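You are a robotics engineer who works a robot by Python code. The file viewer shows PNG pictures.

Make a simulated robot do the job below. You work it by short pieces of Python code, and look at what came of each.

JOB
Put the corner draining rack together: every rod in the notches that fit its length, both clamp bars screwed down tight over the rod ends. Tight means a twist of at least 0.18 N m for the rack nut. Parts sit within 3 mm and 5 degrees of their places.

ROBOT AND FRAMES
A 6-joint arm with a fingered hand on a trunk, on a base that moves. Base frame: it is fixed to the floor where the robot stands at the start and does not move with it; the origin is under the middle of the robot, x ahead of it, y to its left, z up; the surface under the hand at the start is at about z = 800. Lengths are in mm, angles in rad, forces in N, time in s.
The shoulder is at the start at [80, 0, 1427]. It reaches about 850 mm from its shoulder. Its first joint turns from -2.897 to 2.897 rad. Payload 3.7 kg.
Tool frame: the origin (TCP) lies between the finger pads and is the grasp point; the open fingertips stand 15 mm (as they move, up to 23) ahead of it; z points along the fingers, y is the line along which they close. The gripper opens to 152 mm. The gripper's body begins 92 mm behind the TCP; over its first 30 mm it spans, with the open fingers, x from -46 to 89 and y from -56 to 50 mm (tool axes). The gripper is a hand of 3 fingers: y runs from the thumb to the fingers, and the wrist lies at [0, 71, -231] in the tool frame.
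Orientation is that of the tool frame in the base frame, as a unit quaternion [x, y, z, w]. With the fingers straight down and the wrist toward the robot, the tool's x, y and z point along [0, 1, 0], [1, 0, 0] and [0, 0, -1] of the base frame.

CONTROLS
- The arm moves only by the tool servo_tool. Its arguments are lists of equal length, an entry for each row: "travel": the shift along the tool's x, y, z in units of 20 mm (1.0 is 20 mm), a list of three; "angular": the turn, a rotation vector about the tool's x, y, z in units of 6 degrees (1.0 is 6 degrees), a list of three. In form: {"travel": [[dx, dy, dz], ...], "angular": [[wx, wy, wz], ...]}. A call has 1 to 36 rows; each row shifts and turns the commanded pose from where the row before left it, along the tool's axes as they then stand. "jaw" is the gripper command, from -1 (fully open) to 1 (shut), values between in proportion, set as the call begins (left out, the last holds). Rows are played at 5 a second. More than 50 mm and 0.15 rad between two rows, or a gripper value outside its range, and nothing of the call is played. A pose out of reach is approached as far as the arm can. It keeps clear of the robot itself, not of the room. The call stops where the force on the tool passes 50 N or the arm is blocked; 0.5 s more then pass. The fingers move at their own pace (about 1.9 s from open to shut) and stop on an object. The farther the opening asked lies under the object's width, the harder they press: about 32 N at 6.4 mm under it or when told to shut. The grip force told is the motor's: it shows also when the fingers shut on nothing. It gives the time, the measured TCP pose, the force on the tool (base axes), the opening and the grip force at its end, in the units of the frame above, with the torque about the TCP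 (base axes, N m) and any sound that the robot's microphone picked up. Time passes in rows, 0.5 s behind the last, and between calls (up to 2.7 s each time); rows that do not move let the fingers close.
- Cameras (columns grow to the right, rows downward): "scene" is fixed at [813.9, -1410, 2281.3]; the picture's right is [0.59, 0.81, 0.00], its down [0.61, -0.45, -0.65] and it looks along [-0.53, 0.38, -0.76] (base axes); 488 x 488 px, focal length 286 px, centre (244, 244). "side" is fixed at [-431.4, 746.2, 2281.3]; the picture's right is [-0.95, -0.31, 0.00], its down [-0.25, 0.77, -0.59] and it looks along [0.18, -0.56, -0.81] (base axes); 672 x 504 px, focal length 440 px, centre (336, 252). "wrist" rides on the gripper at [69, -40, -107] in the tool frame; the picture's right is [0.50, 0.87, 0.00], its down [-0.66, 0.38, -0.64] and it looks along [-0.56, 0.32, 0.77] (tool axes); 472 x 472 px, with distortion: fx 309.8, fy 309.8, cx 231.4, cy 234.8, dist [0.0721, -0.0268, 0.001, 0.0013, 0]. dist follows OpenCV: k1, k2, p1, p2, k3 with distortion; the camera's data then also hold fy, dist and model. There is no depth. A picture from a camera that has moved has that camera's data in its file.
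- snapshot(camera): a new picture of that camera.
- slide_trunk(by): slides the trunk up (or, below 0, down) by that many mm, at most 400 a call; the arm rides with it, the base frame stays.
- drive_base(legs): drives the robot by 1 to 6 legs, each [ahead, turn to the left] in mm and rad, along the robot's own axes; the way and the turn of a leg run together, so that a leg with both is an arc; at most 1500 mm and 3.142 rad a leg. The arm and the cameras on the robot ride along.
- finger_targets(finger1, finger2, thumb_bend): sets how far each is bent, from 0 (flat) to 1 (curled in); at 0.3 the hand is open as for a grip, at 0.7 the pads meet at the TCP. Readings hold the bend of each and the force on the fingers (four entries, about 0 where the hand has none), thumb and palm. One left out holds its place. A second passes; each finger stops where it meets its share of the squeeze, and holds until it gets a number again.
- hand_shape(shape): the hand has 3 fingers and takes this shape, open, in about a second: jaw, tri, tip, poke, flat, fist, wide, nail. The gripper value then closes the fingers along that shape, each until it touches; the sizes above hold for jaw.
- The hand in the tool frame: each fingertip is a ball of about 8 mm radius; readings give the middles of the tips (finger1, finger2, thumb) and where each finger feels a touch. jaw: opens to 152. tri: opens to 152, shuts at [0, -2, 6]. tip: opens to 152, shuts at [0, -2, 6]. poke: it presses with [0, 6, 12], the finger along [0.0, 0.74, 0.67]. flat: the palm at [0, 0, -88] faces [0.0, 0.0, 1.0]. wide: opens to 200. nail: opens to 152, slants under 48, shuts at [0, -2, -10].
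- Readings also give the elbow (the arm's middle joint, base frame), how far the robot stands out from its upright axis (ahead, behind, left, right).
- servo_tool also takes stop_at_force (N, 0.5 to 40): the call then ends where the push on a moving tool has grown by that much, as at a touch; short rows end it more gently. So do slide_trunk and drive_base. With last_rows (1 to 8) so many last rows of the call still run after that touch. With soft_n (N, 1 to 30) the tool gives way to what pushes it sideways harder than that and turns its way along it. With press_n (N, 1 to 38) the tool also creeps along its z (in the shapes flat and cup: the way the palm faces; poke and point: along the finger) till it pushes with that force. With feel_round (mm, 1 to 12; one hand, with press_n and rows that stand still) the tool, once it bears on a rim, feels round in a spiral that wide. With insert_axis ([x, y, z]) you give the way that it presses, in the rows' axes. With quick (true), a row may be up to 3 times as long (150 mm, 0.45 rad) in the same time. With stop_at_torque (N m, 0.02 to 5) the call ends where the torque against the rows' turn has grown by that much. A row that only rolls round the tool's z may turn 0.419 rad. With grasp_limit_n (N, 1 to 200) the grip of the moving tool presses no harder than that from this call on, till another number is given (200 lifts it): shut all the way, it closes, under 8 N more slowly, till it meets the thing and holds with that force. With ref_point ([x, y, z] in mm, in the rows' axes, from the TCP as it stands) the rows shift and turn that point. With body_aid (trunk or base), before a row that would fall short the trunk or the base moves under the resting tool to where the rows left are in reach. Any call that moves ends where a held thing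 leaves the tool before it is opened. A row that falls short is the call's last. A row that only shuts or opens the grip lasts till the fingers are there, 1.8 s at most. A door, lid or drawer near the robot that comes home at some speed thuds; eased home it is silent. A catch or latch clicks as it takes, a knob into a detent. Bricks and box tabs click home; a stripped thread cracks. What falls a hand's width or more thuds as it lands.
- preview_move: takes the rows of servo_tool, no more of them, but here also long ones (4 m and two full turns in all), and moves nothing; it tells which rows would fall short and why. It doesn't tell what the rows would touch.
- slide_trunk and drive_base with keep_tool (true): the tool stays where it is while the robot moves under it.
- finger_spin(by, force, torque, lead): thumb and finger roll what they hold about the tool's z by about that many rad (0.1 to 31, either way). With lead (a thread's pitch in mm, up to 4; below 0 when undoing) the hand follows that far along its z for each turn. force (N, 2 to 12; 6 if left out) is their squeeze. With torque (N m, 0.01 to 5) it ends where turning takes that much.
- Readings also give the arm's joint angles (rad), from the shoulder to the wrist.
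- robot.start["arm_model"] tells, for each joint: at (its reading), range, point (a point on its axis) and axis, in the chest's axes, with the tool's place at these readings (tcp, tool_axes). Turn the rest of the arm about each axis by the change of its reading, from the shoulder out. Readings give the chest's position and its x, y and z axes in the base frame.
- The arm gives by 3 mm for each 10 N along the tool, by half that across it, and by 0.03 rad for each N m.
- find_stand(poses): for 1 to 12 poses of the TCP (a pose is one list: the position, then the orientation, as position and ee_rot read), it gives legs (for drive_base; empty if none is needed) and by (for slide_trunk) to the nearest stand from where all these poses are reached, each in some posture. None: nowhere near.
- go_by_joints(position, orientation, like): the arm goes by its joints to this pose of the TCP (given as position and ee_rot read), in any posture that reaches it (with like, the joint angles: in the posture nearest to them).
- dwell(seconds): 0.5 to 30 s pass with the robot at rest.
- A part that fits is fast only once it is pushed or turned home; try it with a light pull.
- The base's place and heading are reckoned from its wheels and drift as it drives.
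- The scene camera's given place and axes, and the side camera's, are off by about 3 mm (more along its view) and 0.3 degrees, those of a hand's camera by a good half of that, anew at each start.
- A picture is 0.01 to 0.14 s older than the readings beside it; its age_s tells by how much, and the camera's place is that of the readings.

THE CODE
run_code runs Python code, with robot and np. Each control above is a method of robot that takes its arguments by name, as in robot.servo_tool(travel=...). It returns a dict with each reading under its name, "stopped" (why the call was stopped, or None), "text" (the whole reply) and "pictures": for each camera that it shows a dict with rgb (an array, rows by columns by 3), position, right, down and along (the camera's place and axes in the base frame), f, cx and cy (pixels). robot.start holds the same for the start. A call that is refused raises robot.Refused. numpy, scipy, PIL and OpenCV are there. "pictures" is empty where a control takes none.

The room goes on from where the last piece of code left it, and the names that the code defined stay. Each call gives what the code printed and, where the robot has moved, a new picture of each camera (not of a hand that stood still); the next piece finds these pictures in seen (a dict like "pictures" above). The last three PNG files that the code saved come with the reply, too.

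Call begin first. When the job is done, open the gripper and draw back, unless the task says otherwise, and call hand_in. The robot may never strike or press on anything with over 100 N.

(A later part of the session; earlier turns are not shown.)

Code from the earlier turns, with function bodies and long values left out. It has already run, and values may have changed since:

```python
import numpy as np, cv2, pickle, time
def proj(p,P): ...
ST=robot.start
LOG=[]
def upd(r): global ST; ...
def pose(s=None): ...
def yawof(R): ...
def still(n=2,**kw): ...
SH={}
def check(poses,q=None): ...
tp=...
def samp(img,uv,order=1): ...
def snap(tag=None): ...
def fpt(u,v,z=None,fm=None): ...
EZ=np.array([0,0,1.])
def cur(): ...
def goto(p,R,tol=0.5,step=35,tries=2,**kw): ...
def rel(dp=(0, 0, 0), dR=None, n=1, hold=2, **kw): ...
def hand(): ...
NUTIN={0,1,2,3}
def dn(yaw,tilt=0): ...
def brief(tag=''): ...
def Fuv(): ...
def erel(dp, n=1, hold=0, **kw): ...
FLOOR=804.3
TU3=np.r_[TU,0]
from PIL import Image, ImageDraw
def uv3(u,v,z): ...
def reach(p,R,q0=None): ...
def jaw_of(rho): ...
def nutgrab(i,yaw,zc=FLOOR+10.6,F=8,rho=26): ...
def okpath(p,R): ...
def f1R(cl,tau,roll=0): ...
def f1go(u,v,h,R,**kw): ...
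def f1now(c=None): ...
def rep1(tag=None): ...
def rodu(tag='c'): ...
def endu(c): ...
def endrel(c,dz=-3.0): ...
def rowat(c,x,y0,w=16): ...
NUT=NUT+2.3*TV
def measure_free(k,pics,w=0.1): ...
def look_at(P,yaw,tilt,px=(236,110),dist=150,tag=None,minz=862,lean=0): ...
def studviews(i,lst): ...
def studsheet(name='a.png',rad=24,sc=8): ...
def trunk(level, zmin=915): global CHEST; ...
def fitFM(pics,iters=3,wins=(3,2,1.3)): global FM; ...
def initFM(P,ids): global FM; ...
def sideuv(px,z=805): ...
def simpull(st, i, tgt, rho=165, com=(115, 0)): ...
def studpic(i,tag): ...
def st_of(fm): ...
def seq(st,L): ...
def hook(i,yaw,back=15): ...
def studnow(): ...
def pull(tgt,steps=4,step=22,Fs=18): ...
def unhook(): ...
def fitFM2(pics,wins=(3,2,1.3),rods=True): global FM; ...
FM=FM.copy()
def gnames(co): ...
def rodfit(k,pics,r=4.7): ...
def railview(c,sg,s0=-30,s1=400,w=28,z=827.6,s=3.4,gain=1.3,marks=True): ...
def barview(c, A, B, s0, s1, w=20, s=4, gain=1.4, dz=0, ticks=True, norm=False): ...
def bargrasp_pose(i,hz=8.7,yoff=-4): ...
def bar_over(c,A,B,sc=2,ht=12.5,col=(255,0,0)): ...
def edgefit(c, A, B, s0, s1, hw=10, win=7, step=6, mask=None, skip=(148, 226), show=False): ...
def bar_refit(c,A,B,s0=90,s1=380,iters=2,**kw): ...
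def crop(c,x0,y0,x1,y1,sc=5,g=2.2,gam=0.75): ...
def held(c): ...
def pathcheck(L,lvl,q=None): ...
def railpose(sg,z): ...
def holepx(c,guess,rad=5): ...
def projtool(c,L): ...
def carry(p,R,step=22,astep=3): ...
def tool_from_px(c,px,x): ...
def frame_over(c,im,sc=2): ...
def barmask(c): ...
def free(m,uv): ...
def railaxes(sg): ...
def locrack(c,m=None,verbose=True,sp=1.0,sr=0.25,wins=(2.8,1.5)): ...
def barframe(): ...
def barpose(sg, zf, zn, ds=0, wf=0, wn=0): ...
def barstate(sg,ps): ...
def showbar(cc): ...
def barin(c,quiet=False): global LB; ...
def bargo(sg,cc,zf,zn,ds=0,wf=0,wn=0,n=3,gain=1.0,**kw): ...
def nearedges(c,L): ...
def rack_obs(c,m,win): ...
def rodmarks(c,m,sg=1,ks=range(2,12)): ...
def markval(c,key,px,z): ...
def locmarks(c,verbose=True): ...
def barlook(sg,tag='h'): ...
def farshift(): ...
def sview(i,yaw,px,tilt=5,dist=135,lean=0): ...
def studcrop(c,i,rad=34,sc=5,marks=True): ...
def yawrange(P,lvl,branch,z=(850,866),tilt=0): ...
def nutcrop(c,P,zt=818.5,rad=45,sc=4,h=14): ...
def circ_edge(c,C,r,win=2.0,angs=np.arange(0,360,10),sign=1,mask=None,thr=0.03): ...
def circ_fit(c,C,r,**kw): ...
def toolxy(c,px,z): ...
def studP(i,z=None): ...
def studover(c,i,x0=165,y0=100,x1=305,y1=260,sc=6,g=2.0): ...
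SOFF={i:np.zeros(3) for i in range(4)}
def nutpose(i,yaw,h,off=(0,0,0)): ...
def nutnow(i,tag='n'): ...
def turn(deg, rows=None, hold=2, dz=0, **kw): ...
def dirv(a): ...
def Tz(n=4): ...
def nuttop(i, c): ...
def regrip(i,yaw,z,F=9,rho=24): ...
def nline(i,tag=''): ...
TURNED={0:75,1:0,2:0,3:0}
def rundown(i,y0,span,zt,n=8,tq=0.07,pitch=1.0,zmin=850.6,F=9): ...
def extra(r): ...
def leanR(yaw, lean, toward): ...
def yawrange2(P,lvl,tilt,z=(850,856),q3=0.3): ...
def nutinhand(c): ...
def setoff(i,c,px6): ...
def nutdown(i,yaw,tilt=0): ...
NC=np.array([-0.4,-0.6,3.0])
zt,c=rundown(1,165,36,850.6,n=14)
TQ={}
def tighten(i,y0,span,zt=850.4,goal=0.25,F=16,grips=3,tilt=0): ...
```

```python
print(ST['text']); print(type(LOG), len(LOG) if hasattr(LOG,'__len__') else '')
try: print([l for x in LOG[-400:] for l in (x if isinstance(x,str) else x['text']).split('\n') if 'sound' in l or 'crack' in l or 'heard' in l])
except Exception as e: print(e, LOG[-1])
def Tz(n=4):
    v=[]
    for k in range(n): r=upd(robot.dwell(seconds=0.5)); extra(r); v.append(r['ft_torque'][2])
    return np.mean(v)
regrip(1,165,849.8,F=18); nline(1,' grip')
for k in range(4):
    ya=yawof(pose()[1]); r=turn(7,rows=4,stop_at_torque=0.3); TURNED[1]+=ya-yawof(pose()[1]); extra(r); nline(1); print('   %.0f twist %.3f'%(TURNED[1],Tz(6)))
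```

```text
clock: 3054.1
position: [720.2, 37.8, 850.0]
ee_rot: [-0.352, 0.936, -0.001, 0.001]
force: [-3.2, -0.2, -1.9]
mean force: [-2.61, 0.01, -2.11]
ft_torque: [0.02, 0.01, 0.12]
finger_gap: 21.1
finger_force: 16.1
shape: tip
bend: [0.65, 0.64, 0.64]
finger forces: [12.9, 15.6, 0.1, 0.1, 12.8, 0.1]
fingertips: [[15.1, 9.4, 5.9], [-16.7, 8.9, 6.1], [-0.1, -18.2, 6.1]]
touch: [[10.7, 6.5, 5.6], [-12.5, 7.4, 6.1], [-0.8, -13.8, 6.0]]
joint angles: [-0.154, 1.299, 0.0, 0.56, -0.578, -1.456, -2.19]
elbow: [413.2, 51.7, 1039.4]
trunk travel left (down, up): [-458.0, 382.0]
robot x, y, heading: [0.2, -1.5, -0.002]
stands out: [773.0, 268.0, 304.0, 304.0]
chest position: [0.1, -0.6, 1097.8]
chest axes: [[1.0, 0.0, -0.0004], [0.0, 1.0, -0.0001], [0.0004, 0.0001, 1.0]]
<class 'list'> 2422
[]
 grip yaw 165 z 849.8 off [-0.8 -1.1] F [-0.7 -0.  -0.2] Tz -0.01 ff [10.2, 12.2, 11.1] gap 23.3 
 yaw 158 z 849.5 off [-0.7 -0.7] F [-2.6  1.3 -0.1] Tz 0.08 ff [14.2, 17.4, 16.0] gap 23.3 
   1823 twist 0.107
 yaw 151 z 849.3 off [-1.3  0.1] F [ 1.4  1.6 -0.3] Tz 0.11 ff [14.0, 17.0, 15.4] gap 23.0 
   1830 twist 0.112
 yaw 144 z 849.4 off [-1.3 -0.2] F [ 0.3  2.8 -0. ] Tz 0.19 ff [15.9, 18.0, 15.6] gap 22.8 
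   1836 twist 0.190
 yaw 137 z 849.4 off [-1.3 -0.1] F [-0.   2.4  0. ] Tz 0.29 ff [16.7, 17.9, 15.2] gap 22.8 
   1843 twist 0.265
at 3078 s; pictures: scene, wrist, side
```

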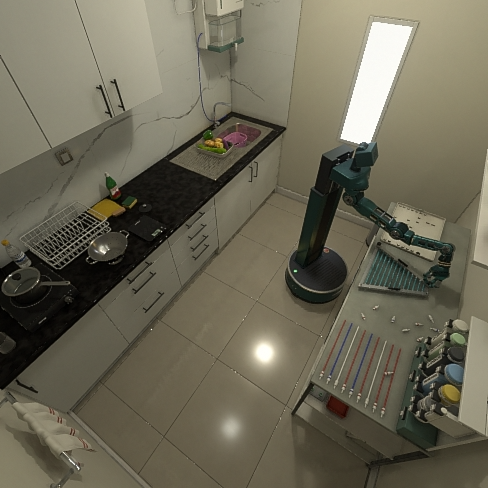

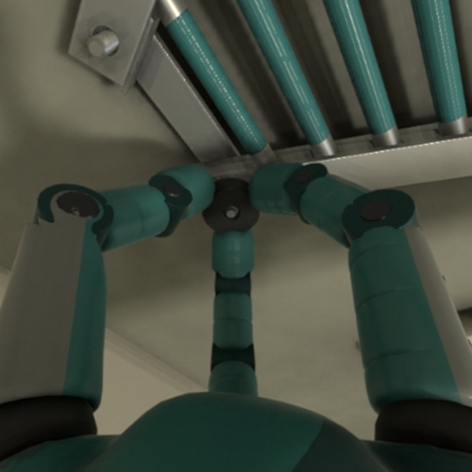

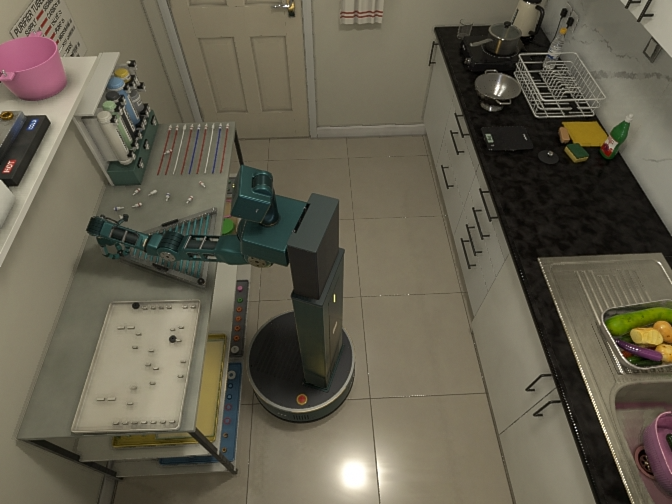

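```python
still(4,jaw=jaw_of(26)); erel(EZ*20,n=3,hold=0); erel(EZ*25-TU3*20,n=2,hold=1); still(8,jaw=-1)
IV=[]
for k,yaw,px in [(12,150,(236,280)),(12,160,(236,150)),(9,150,(236,280))]:
    c=look_at(fpt(k*FM[4],FM[5]-k*FM[6],830),yaw,-5,px=px,dist=140,minz=866)
    if c is not None: IV.append(c); brief()
Image.fromarray(np.hstack([crop(c,60,60,412,340,2,g=1.5,gam=0.85) for c in IV[::2]])).save('a.png')
```

```text
t3086 p [706.1 -74.8 888.5] yaw 149.9 tilt 4.9 F [-0.1, 0.1, -0.2] T [0.0, -0.02, -0.01] gap 151.8 gf 0.0 q [ 0.08  1.28  0.    0.78 -0.26 -1.5  -2.75] 
 t3088 p [704.7  40.8 889.4] yaw 159.9 tilt 4.8 F [0.4, 0.3, -0.7] T [-0.03, 0.0, 0.01] gap 151.8 gf 0.0 q [-0.1   1.26  0.    0.83 -0.26 -1.53 -2.75] 
 t3089 p [624.6 -69.4 885.8] yaw 150.5 tilt 5.4 F [-0.7, -0.4, -1.1] T [-0.01, -0.01, -0.01] gap 151.8 gf 0.0 q [ 0.09  1.01  0.    1.43 -0.24 -1.87 -2.86]
at 3089 s; pictures: scene, wrist, side, a.png
```

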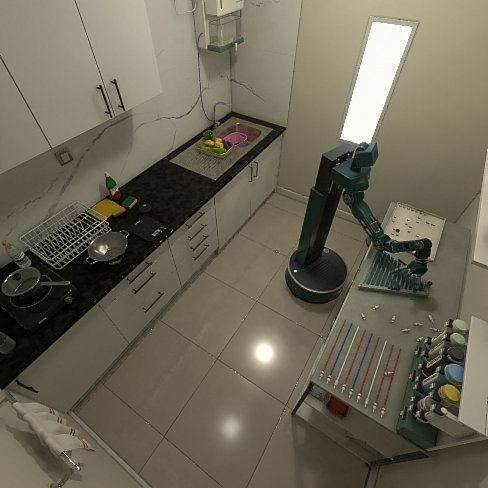

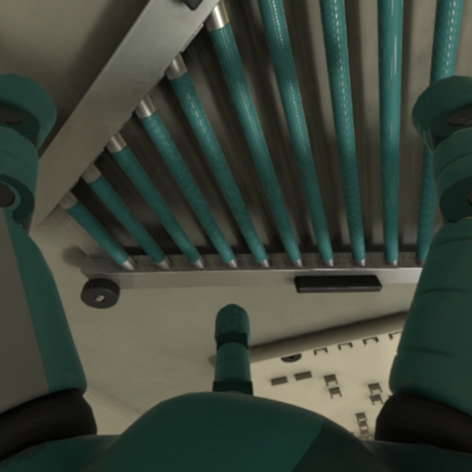

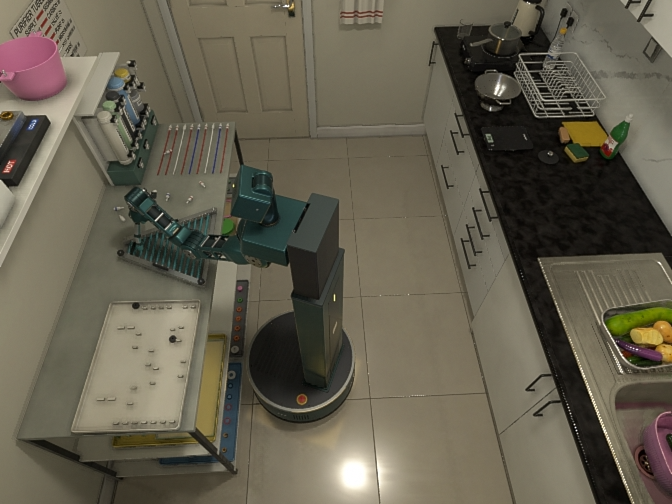

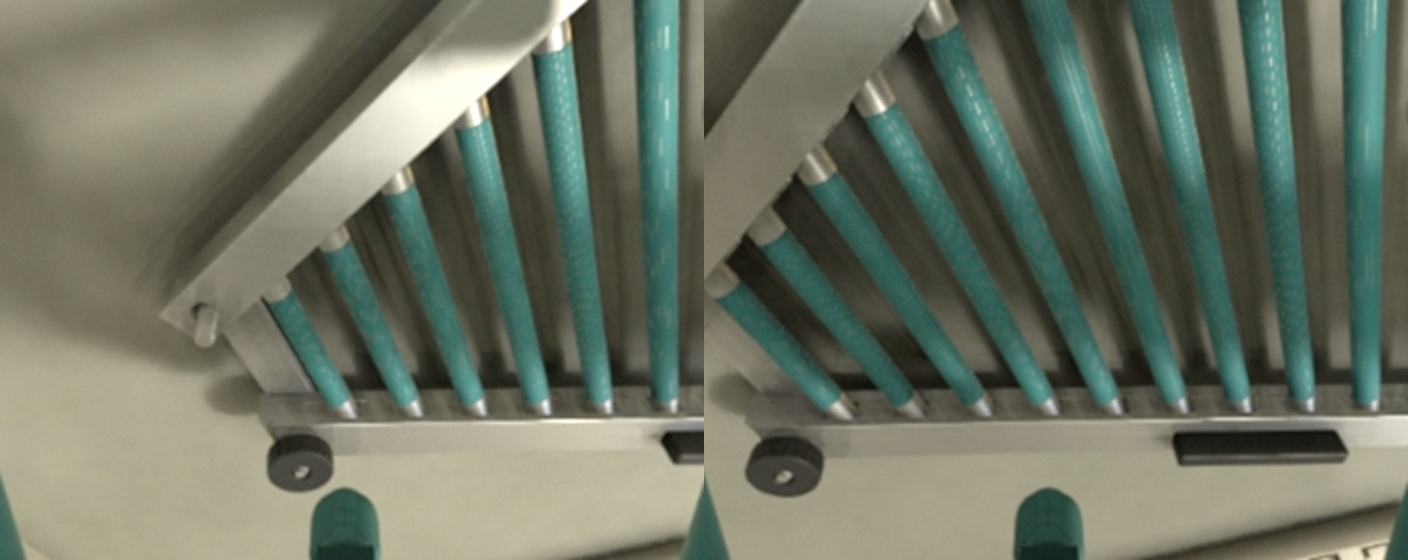

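```python
def sideview(c,sg,w,s0=-25,s1=400,z0=808,z1=852,s=3.4,g=1.8):
    # picture on the upright plane at w (outward positive) from the stud line
    S,e,n=railaxes(sg); ss=s0+(np.arange(int((s1-s0)*s))+.5)/s; zz=z1-(np.arange(int((z1-z0)*s))+.5)/s
    Sg,Z=np.meshgrid(ss,zz); P=S+Sg[...,None]*e+n*w; P[...,2]=Z
    uv=np.nan_to_num(proj(c,P),nan=-10).astype(np.float32); im=np.clip((np.clip(cv2.remap(c['rgb'],uv[...,0],uv[...,1],cv2.INTER_CUBIC)/255*g,0,1))**0.8*255,0,255).astype(np.uint8)
    for a in np.arange(s0+5,s1,25):
        for z in (827.3,832.3): cv2.circle(im,(int(((a-s0)*s-.5)*16),int(((z1-z)*s-.5)*16)),16,(255,0,0),-1,cv2.LINE_AA,4)
    return im
Image.fromarray(np.vstack([sideview(c,1,-9.5,s0=200,s1=400,s=7) for c in IV])).save('a.png')
Image.fromarray(np.hstack([crop(IV[0],170,240,260,320,7,g=2.2),crop(IV[1],130,80,280,213,4,g=2.2)[:532].repeat(1,0) if False else cv2.resize(crop(IV[1],130,80,280,213,4,g=2.2),(632,560))])).save('b.png')
```

```text
at 3089 s; pictures: a.png, b.png
```

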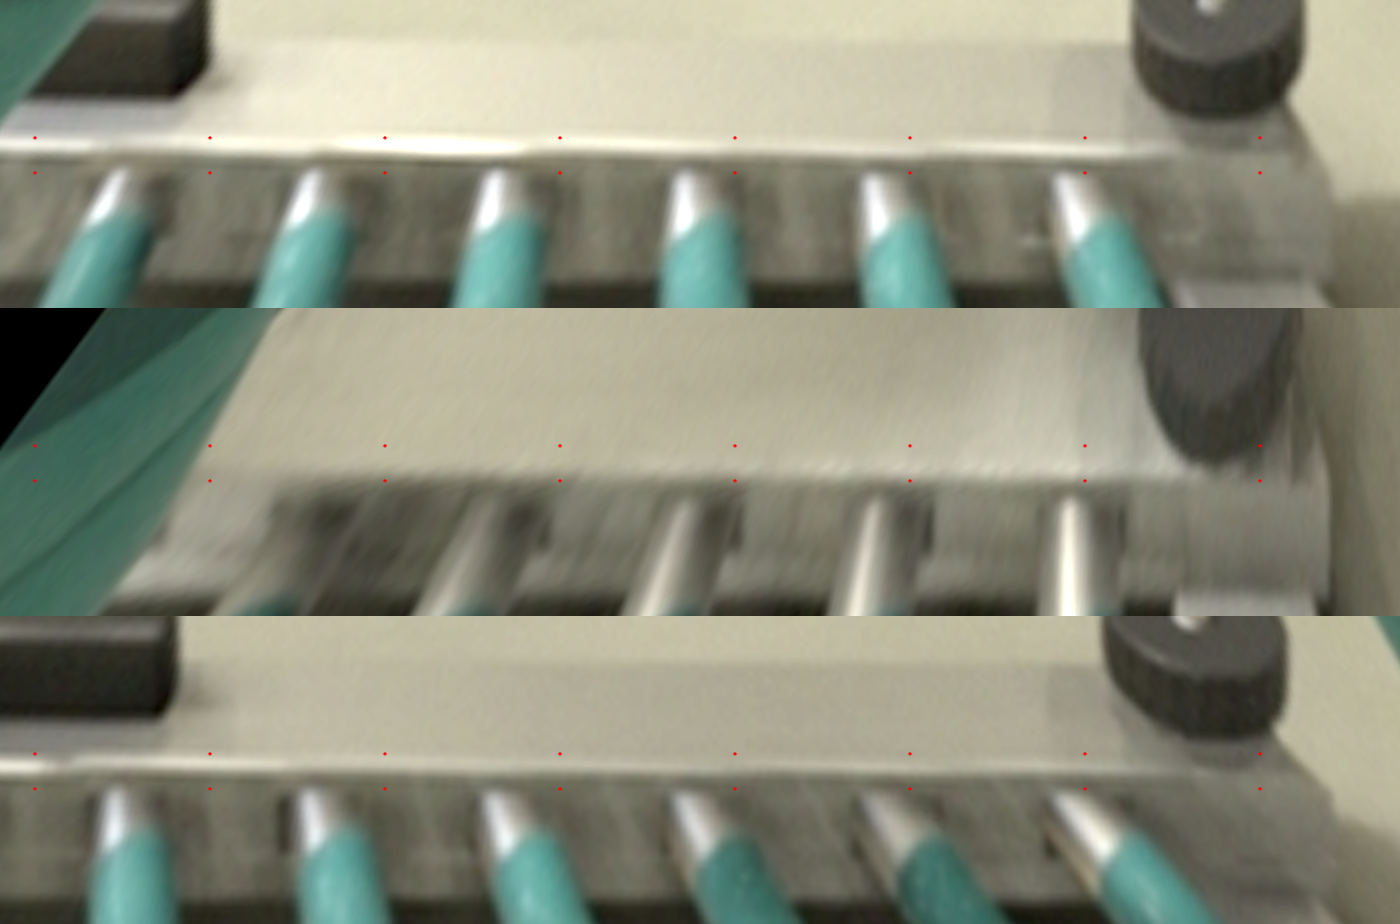

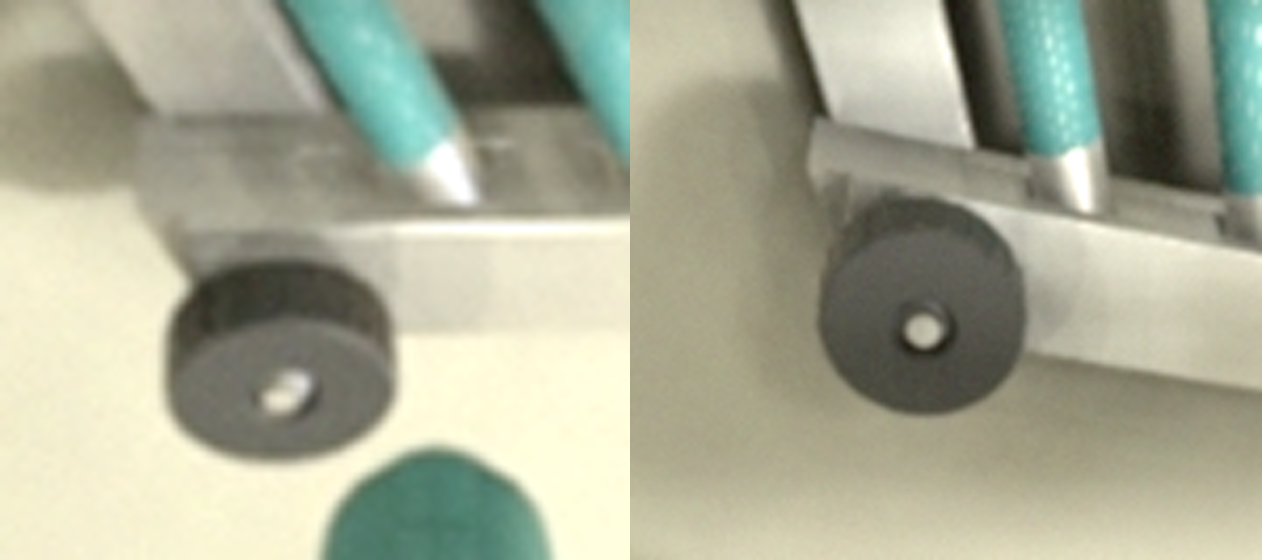

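```python
def approach_nut(i,yaw,z=849.8,tilt=0):
    R=dn(yaw,tilt); p=studP(i)+SOFF[i]-R@(NC*[1,1,0]); p[2]=z
    p0,R0=pose()
    if p0[2]<885: goto([p0[0],p0[1],885],R0,tries=1)
    goto(p+EZ*40,R,tries=1); upd(robot.hand_shape(shape='tip')); still(7,jaw=jaw_of(25))
    goto(p+EZ*18,R,step=10,tries=1); c=snap('ap'); print('top',np.round(nuttop(i,c),2)) if False else None
    r=goto(p,R,step=4,tries=1,stop_at_force=3); c=snap('ap'); print('nut top, side offset',np.round(nuttop(i,c),2),'tcp z %.1f'%c['pose'][0][2]); return c
def tighten2(i,y0,span,zt=849.8,goal=0.32,F=18,grips=3):
    for g in range(grips):
        regrip(i,y0,zt,F=F); t=Tz(3); nline(i,' grip'); used=0
        while used<span-2:
            st=min(float(np.clip((goal+0.01-t)/0.025,1.5,6)),span-used)
            ya=yawof(pose()[1]); r=turn(st,rows=3,stop_at_torque=0.25); dy=ya-yawof(pose()[1]); TURNED[i]+=dy; used+=max(dy,0.5)
            F_=Fuv(); extra(r); t=Tz(4 if t<0.2 else 8); print('   %.0f° twist %.3f'%(TURNED[i],t),'F',F_.round(1),'ff',ST['finger forces'][:2]+ST['finger forces'][4:5])
            if t>=goal: TQ[i]=t; return t
    return t
approach_nut(1,165); t=tighten2(1,165,35,grips=1)
```

```text
nut top, side offset [846.71  -0.64  12.85] tcp z 849.4
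 grip yaw 165 z 848.6 off [ 0.5 -0.3] F [-0.9  0.3 -0.2] Tz 0.12 ff [16.3, 16.7, 16.1] gap 22.4 
   1849° twist 0.172 F [-3.3  1.5  0.2] ff [15.0, 19.2, 16.5]
   1855° twist 0.077 F [-2.5  2.1  0.2] ff [14.3, 16.8, 16.0]
   1861° twist 0.098 F [1.4 1.4 0.1] ff [14.2, 17.4, 15.4]
   1867° twist 0.178 F [1.5 1.9 0.2] ff [14.8, 17.6, 15.8]
   1873° twist 0.237 F [ 1.6  2.2 -0.1] ff [14.7, 18.2, 15.9]
   1877° twist 0.251 F [ 2.   2.3 -0.1] ff [14.9, 18.4, 15.4]
at 3126 s; pictures: scene, wrist, side
```

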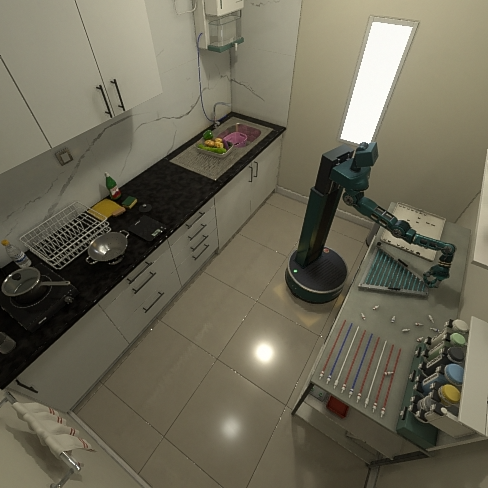

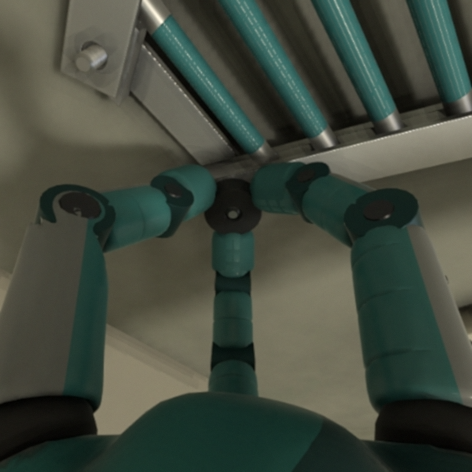

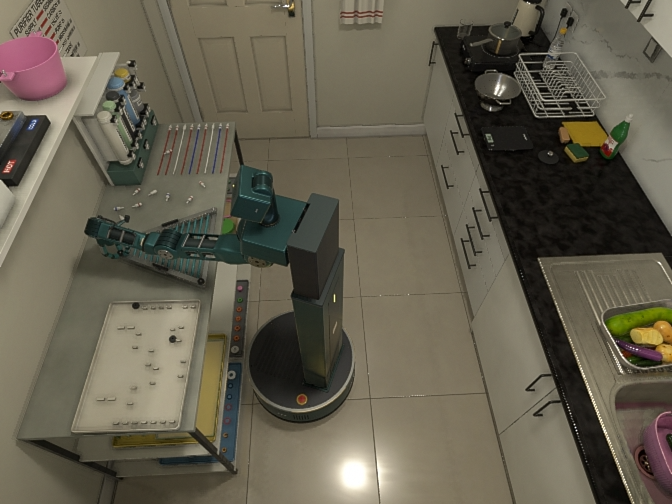

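```python
regrip(1,165,849.6,F=30); t=Tz(4); nline(1,' grip'); print(t); KP=[snap('kp')]; KT=[(0,t)]; y0=yawof(pose()[1])
for k in range(8):
    r=turn(3.5,rows=3,stop_at_torque=0.25); F_=Fuv(); extra(r); t=Tz(5); KP.append(snap('kp')); KT.append((y0-yawof(pose()[1]),t))
    print('   %.1f° twist %.3f'%KT[-1],'F',F_.round(1),'ff',ST['finger forces'][:2]+ST['finger forces'][4:5],'tips',ST['fingertips'])
    if t>0.29: break
Image.fromarray(np.hstack([crop(c,200,170,266,240,4,g=3.5) for c in KP[:6]])).save('a.png')
```

```text
grip yaw 165 z 848.7 off [0.7 1.8] F [-0.3 -0.1  0.3] Tz 0.08 ff [25.7, 26.5, 27.5] gap 22.2 
0.07250000000000001
   3.0° twist 0.192 F [0.5 0.9 0. ] ff [25.7, 28.4, 28.4] tips [[14.6, 8.5, 4.7], [-14.7, 9.4, 5.1], [0.0, -18.7, 5.3]]
   6.6° twist 0.264 F [ 2.   0.1 -0.1] ff [26.3, 28.6, 28.5] tips [[14.6, 8.5, 4.7], [-14.9, 8.1, 5.4], [0.0, -18.7, 5.3]]
   10.1° twist 0.294 F [-1.2  1.2 -0.2] ff [27.5, 29.0, 26.6] tips [[14.6, 8.5, 4.7], [-15.4, 7.9, 4.9], [0.0, -18.7, 5.3]]
at 3147 s; pictures: scene, wrist, side, a.png
```

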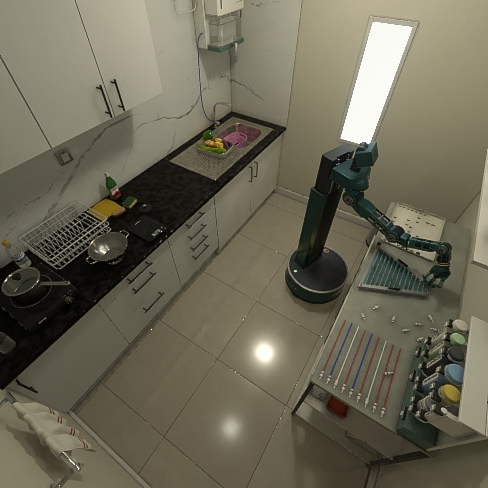

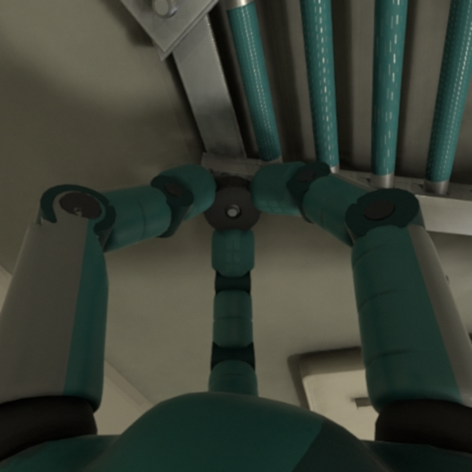

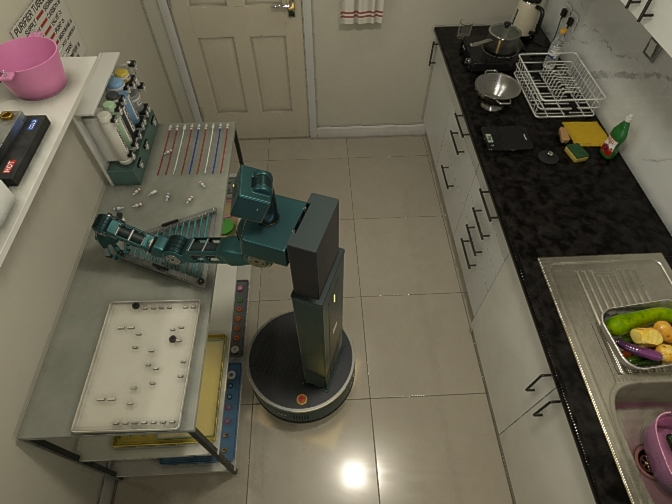

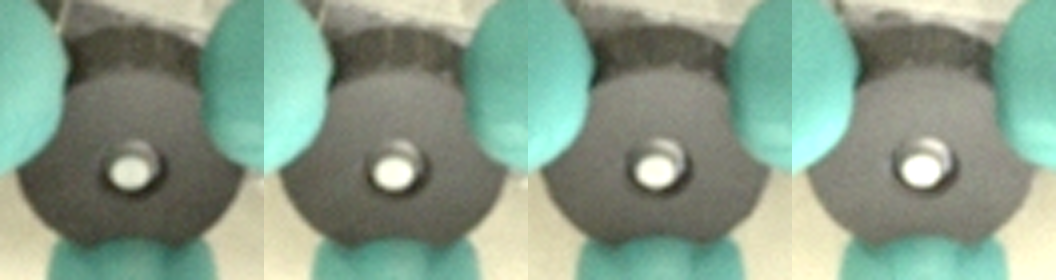

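```python
for k in range(5):
    r=turn(4,rows=3,stop_at_torque=0.25); F_=Fuv(); extra(r); t=Tz(6); KP.append(snap('kp')); KT.append((y0-yawof(pose()[1]),t))
    print('   %.1f° twist %.3f'%KT[-1],'F',F_.round(1),'ff',ST['finger forces'][:2]+ST['finger forces'][4:5])
    if t>0.34: break
def knurl(c,i):
    # the knurled side unrolled against the base's own directions
    S=studP(i)+SOFF[i]; p,R=c['pose']; az=np.degrees(np.arctan2(*(S-c['position'])[[1,0]]))
    C,r_,n_=circ_fit(c,np.r_[S[:2],846.0],13,angs=az+np.r_[np.arange(-95,-29,8),np.arange(30,96,8)],thr=0.05)
    a=np.radians(np.arange(215,345,0.25)); z=np.arange(-1,10,0.2); P=C+13*np.stack([np.cos(a),np.sin(a),0*a],-1)[None]-z[:,None,None]*EZ
    uv=proj(c,P).astype(np.float32); g=cv2.remap(c['rgb'],uv[...,0],uv[...,1],cv2.INTER_CUBIC).astype(float); return np.clip((g-15)*4,0,255).astype(np.uint8)
Image.fromarray(np.vstack([knurl(c,1) for c in KP])).resize((1040,110*len(KP))).save('a.png')
```

```text
13.9° twist 0.363 F [-0.2  3.4 -0.1] ff [26.6, 27.2, 29.0]
at 3153 s; pictures: scene, wrist, side, a.png
```

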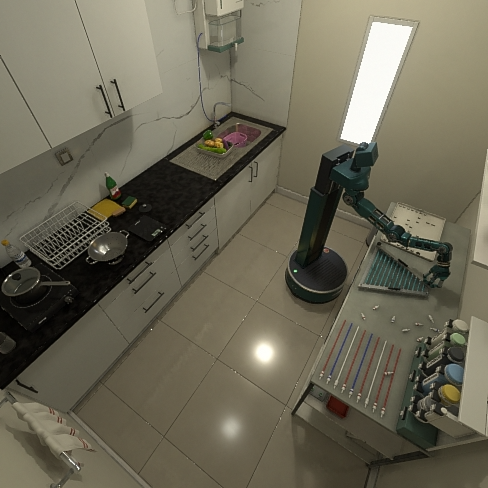

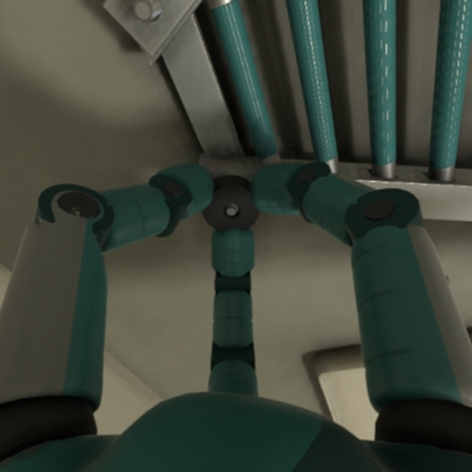

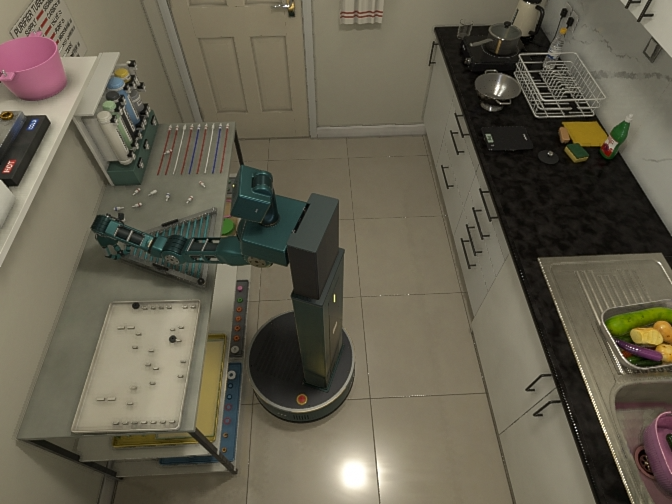

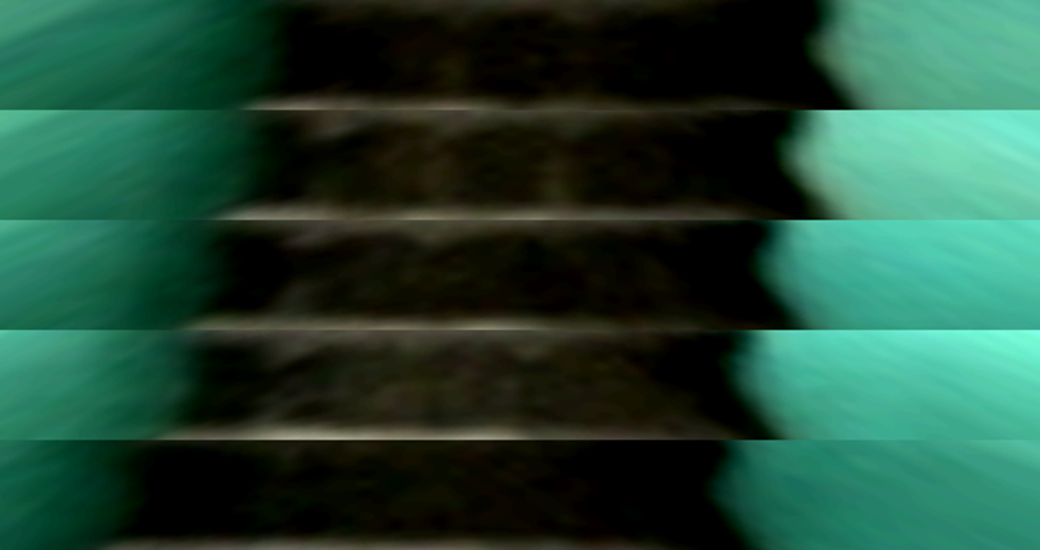

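```python
TQ[1]=0.36
regrip(1,165,849.6,F=10); t=Tz(3); nline(1,' grip'); y0=yawof(pose()[1])
for k in range(9):
    r=turn(4,rows=3,stop_at_torque=0.25); extra(r); t=Tz(4); print('   %.1f° twist %.3f'%(y0-yawof(pose()[1]),t),'ff',ST['finger forces'][:2]+ST['finger forces'][4:5],ST['finger_gap'])
    if t>0.3: break
```

```text
grip yaw 165 z 849.0 off [ 1.9 -1.4] F [-0.9  0.2 -0.2] Tz -0.03 ff [6.5, 6.0, 4.8] gap 22.9 
   3.8° twist 0.057 ff [9.1, 8.3, 7.2] 22.4
   7.7° twist 0.158 ff [9.1, 8.7, 7.3] 22.1
   11.5° twist 0.215 ff [9.4, 9.0, 8.5] 21.7
   15.6° twist 0.208 ff [9.3, 10.1, 7.8] 21.7
   19.6° twist 0.105 ff [8.8, 9.6, 7.0] 22.8
   23.6° twist 0.060 ff [8.3, 8.8, 6.5] 23.1
   27.8° twist 0.098 ff [9.1, 8.6, 7.6] 23.0
   31.6° twist 0.095 ff [9.4, 9.3, 7.0] 23.0
   35.5° twist 0.143 ff [9.5, 8.8, 7.3] 23.2
at 3192 s; pictures: scene, wrist, side
```

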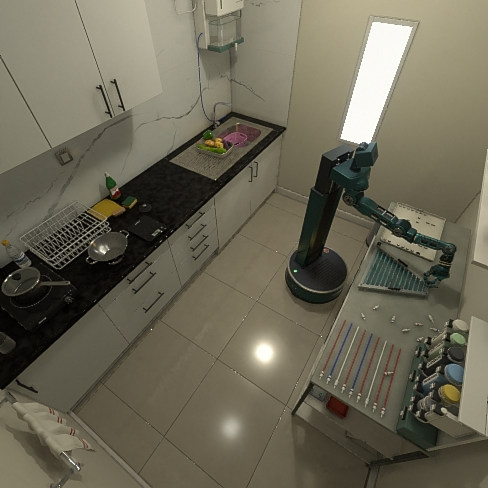

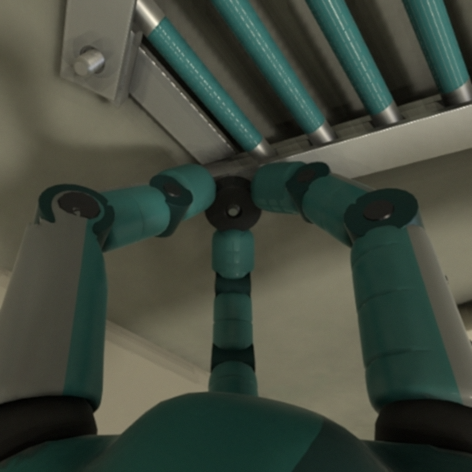

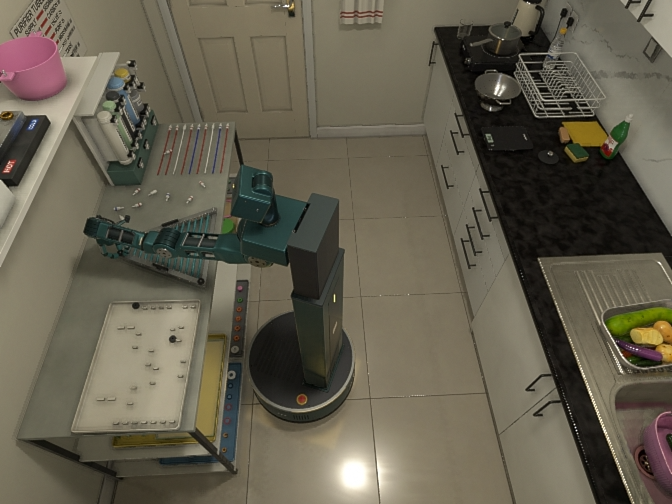

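```python
def outline(c,i,zt=846.0):
    S=studP(i)+SOFF[i]; az=np.degrees(np.arctan2(*(S-c['position'])[[1,0]]))
    C,r_,n_=circ_fit(c,np.r_[S[:2],zt],13,angs=az+np.r_[np.arange(-95,-29,8),np.arange(30,96,8)],thr=0.05)
    G=c['rgb'].astype(float).mean(2); out=[]; xs=np.arange(-1.6,1.61,.05)
    for a in az+np.r_[np.arange(-92,-33,0.75),np.arange(34,93,0.75)]:
        g=samp(G,proj(c,C+(r_+xs)[:,None]*dirv(a)),3); lo,hi=g[:8].mean(),g[-8:].mean()
        if hi-lo<15: continue
        out.append((a,1.6-np.clip((g-lo)/(hi-lo),-.2,1.2).sum()*.05))
    o=np.array(out)
    for m in (o[:,0]<az,o[:,0]>az):
        if m.sum()>8: o[m,1]-=np.polyval(np.polyfit(o[m,0]-az,o[m,1],3),o[m,0]-az)
    return o
def harm(o,N): z=(o[:,1]*np.exp(1j*N*np.radians(o[:,0]))).mean()*2; return abs(z),np.degrees(np.angle(z))/N%(360/N)
OS=[outline(c,1) for c in KP]
for N in (12,16,18,20,22,24,28,30,32,36): print(N,[round(harm(o,N)[0],3) for o in OS],[round(harm(o,N)[1],1) for o in OS])
print([round(k[0],1) for k in KT])
```

```text
12 [np.float64(0.019), np.float64(0.022), np.float64(0.038), np.float64(0.083), np.float64(0.034)] [np.float64(12.9), np.float64(18.4), np.float64(9.0), np.float64(9.6), np.float64(4.2)]
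16 [np.float64(0.022), np.float64(0.01), np.float64(0.036), np.float64(0.01), np.float64(0.063)] [np.float64(6.6), np.float64(9.0), np.float64(4.3), np.float64(18.7), np.float64(9.3)]
18 [np.float64(0.013), np.float64(0.005), np.float64(0.01), np.float64(0.024), np.float64(0.037)] [np.float64(10.9), np.float64(13.8), np.float64(11.9), np.float64(4.6), np.float64(5.8)]
20 [np.float64(0.019), np.float64(0.008), np.float64(0.035), np.float64(0.055), np.float64(0.055)] [np.float64(14.7), np.float64(8.9), np.float64(12.8), np.float64(5.9), np.float64(3.3)]
22 [np.float64(0.007), np.float64(0.011), np.float64(0.014), np.float64(0.018), np.float64(0.017)] [np.float64(13.7), np.float64(8.4), np.float64(13.9), np.float64(5.8), np.float64(2.4)]
24 [np.float64(0.022), np.float64(0.013), np.float64(0.026), np.float64(0.011), np.float64(0.035)] [np.float64(9.2), np.float64(3.4), np.float64(1.9), np.float64(13.1), np.float64(11.1)]
28 [np.float64(0.009), np.float64(0.016), np.float64(0.034), np.float64(0.036), np.float64(0.024)] [np.float64(8.5), np.float64(5.2), np.float64(0.7), np.float64(6.6), np.float64(6.9)]
30 [np.float64(0.012), np.float64(0.025), np.float64(0.015), np.float64(0.011), np.float64(0.005)] [np.float64(9.4), np.float64(5.2), np.float64(1.7), np.float64(0.2), np.float64(6.2)]
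32 [np.float64(0.018), np.float64(0.036), np.float64(0.011), np.float64(0.024), np.float64(0.02)] [np.float64(10.5), np.float64(5.1), np.float64(3.3), np.float64(0.8), np.float64(1.8)]
36 [np.float64(0.019), np.float64(0.025), np.float64(0.015), np.float64(0.016), np.float64(0.031)] [np.float64(6.3), np.float64(5.0), np.float64(2.2), np.float64(8.7), np.float64(4.9)]
[0, np.float64(3.0), np.float64(6.6), np.float64(10.1), np.float64(13.9)]
at 3192 s; pictures: none, as the robot has not moved
```

```python
def leave():
    still(4,jaw=jaw_of(26)); erel(EZ*20,n=3,hold=0); erel(EZ*25-TU3*10,n=2,hold=1)
leave(); trunk(-80); brief()
goto(uv3(480,60,900),dn(180,0),tries=1)
p=np.r_[NUT[2],FLOOR+16.6]; R=dn(181,0); print(reach(p,R),reach(p+EZ*45,R))
nutgrab(2,181,zc=FLOOR+10.6,F=8,rho=25)
zg=SH['c']['pose'][0][2]
rel(EZ*6+TU3*0.7,n=3,hold=2); hand(); rel(EZ*20,n=3,hold=3); hand(); c=snap('n2')
NC=np.array([-0.4,-0.6,zg-818.6]); L=nutinhand(c)
Image.fromarray(np.hstack([crop(SH[t],165,120,305,270,5,g=2.4) for t in ('c','n2')])).save('a.png')
```

```text
trunk [0.4, 0.0, 1217.5] [-578.0, 262.0] tool z 1033.7
 t3199 p [ 713.3   35.4 1033.7] yaw 129.5 tilt 0.5 F [0.3, 0.3, 0.5] T [-0.01, 0.02, 0.0] gap 35.6 gf 0.1 q [-0.15  1.39  0.    0.61 -0.58 -1.59 -2.24] 
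(0.0, array([-1.  ,  0.29,  0.  ,  2.02, -0.59, -1.83, -2.45])) (0.0, array([-1.  ,  0.38,  0.  ,  2.1 , -0.62, -1.96, -2.55]))
   tips [[22.1, 13.1, 5.3], [-21.9, 11.7, 5.5], [-0.3, -26.7, 6.0]] ff [0.0, 0.1, 0.1, 0.0, 0.1, 0.0] gap 34.2 gf 0.0 meanF [0.08, -0.09, -0.07]
 t3211 p [338.2 294.  819.6] yaw 180.7 tilt 0.3 F [0.2, -0.1, -0.5] T [0.02, 0.0, -0.01] gap 34.2 gf 0.1 q [-1.    0.29  0.    2.02 -0.58 -1.83 -2.46] 
   tips [[16.7, 10.8, 5.8], [-17.0, 10.0, 5.5], [0.0, -18.7, 6.3]] ff [6.5, 6.4, 0.1, 0.0, 6.3, 0.0] gap 23.0 gf 8.1 meanF [0.17, -0.1, 0.0]
[338.9  293.66 821.08]
   tips [[16.7, 10.8, 5.8], [-17.0, 10.0, 5.5], [0.0, -18.7, 6.3]] ff [6.4, 6.5, 0.0, 0.0, 6.2, 0.0] gap 23.0 gf 7.8 meanF [-0.05, -0.31, 0.19]
   tips [[16.7, 10.8, 5.8], [-17.0, 10.0, 5.5], [0.0, -18.7, 6.3]] ff [6.6, 6.2, 0.0, 0.0, 6.2, 0.0] gap 23.0 gf 7.8 meanF [-0.3, 0.28, 0.01]
  nut in hand [-0.01  0.66  2.48] r 12.83 18
at 3216 s; pictures: scene, wrist, side, a.png
```

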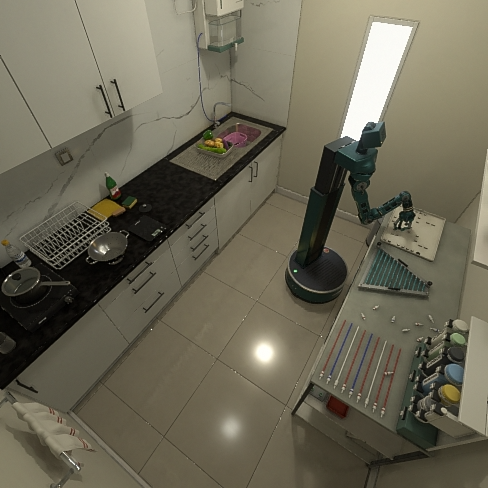

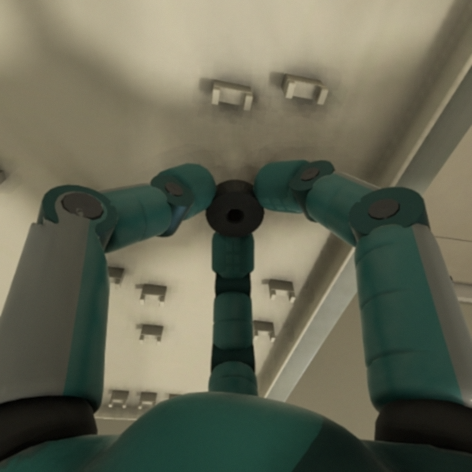

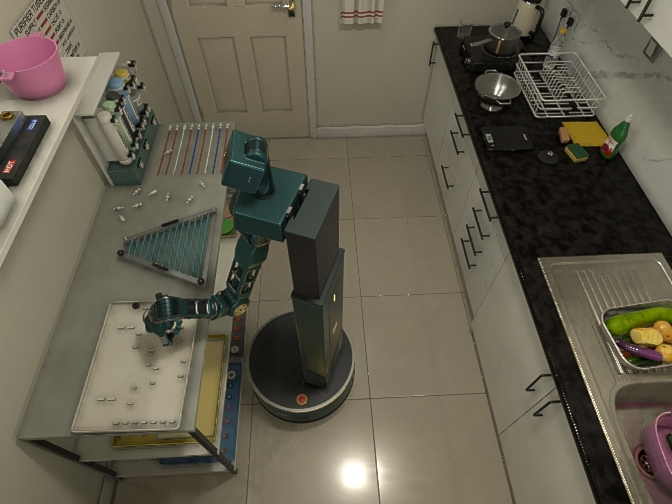

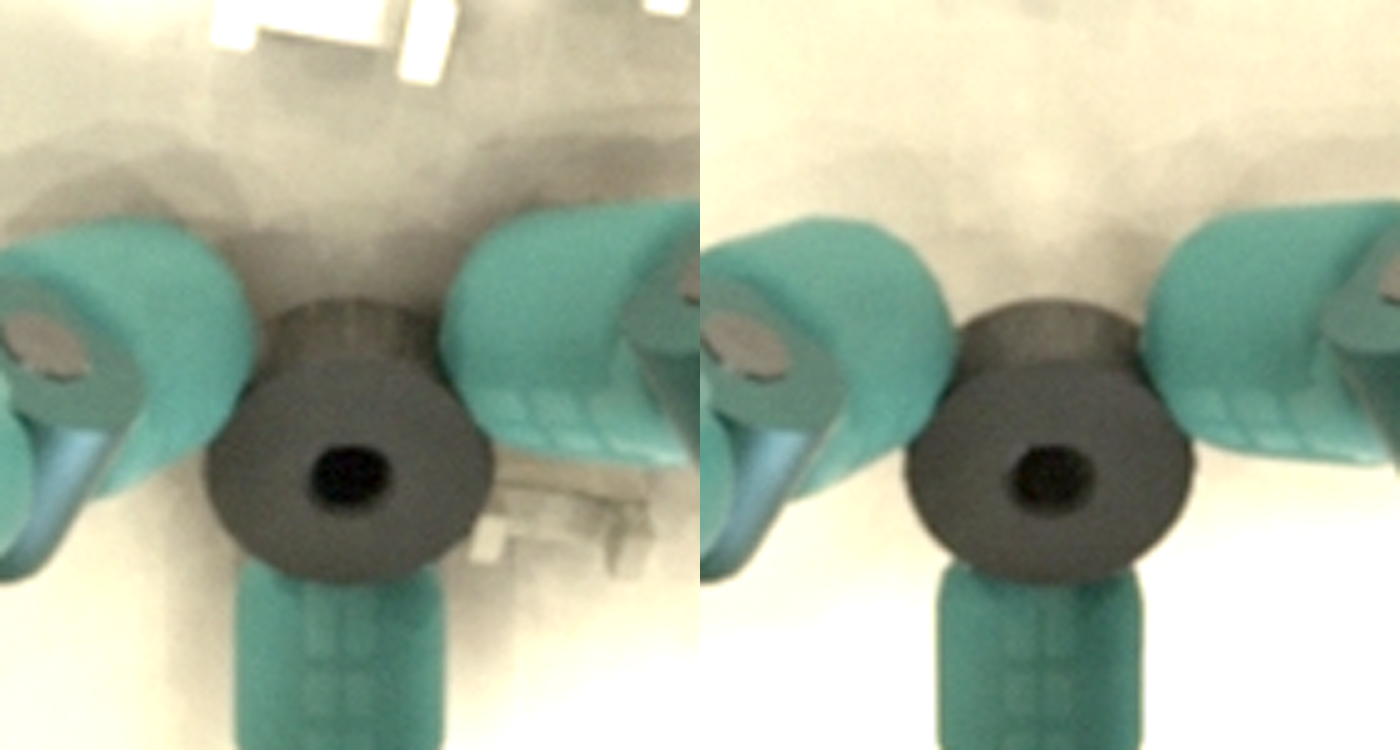

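```python
import inspect
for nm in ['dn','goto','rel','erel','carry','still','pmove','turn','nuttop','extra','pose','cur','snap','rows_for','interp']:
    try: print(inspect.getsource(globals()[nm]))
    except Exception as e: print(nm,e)
brief(); hand(); print(NUT, NUTIN, SOFF, TURNED, TQ)
```

```text
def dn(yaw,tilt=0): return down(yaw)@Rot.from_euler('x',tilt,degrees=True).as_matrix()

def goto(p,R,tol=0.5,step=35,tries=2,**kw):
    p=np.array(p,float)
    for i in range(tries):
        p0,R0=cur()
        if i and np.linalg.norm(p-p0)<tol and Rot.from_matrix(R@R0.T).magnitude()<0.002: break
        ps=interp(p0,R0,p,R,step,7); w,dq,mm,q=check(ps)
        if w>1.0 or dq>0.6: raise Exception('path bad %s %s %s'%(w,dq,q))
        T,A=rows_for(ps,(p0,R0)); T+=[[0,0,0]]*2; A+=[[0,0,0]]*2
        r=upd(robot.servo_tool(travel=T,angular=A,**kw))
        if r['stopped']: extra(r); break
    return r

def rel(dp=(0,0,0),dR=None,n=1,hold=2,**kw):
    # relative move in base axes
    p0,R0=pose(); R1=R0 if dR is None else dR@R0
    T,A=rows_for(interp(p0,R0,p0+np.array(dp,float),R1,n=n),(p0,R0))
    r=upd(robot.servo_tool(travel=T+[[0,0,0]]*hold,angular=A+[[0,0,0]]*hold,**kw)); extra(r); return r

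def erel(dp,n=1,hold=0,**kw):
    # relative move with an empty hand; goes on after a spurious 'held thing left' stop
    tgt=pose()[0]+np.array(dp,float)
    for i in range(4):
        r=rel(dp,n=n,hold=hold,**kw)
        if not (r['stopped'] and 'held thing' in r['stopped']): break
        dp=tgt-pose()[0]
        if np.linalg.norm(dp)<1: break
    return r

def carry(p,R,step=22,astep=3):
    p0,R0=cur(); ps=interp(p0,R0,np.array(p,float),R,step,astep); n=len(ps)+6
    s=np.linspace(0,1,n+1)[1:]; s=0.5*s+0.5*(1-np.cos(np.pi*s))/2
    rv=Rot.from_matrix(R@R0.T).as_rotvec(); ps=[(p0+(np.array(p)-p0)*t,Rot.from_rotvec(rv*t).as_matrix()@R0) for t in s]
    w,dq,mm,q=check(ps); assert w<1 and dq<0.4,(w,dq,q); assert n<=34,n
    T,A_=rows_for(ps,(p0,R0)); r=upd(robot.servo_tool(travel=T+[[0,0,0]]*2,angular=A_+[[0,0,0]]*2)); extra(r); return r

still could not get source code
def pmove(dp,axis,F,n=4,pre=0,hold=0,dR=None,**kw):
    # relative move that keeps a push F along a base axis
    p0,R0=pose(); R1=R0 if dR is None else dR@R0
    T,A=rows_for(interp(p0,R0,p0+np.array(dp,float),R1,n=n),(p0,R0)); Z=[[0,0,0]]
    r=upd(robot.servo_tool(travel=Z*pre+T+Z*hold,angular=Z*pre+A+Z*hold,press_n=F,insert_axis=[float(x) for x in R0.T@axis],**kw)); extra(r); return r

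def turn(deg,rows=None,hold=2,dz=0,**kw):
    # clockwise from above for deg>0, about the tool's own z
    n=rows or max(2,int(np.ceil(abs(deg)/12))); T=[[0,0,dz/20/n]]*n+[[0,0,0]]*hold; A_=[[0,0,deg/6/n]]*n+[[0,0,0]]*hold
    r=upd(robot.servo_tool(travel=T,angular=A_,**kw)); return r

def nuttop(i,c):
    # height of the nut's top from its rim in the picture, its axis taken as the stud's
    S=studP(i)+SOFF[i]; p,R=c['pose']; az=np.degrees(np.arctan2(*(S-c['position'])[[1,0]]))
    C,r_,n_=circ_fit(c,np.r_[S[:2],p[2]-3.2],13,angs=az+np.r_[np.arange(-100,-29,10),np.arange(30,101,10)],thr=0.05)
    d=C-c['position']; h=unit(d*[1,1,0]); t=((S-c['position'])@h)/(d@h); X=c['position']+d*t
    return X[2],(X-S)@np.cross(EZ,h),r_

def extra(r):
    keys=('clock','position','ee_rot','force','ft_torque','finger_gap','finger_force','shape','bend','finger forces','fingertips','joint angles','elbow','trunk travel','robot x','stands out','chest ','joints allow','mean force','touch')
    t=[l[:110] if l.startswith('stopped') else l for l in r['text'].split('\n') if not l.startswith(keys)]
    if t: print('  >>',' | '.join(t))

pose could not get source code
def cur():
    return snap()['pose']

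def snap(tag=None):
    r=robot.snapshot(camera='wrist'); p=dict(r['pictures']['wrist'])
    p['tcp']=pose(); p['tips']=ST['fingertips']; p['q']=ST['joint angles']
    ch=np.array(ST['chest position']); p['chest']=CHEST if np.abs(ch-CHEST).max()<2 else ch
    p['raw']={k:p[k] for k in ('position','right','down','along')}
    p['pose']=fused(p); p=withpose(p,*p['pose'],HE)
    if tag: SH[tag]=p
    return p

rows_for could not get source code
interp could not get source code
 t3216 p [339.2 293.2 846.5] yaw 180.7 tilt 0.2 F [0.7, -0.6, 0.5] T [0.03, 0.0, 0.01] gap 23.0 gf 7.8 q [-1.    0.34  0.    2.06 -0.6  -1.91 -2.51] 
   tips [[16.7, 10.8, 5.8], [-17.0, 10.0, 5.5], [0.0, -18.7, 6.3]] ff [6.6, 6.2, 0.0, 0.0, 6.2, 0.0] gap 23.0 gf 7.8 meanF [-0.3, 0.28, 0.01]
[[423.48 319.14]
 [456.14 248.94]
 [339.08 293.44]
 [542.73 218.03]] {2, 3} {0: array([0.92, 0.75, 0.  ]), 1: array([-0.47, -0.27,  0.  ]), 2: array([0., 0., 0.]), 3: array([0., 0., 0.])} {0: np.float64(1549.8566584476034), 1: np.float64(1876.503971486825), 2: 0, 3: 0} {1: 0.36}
at 3216 s; pictures: none, as the robot has not moved
```

```python
NUTIN.discard(2); NC=np.array([-0.3,0.9,2.5])
p,R=pose(); carry([p[0],p[1],930],R); brief(); hand()
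tp=uv3(560,-60,1000); print(okpath(tp,dn(172,0)), reach(tp,dn(172,0)))
tp=uv3(610,-200,1060); print(okpath(tp,dn(160,0)), reach(tp,dn(160,0)))
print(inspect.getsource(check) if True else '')
```

```text
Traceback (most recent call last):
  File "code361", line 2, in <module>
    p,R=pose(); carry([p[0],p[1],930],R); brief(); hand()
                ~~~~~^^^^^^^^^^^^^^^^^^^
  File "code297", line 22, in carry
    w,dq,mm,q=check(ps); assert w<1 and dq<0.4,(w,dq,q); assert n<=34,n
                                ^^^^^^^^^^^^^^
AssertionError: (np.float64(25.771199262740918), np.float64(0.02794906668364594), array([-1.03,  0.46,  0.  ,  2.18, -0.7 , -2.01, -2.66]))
at 3216 s; pictures: none, as the robot has not moved
```

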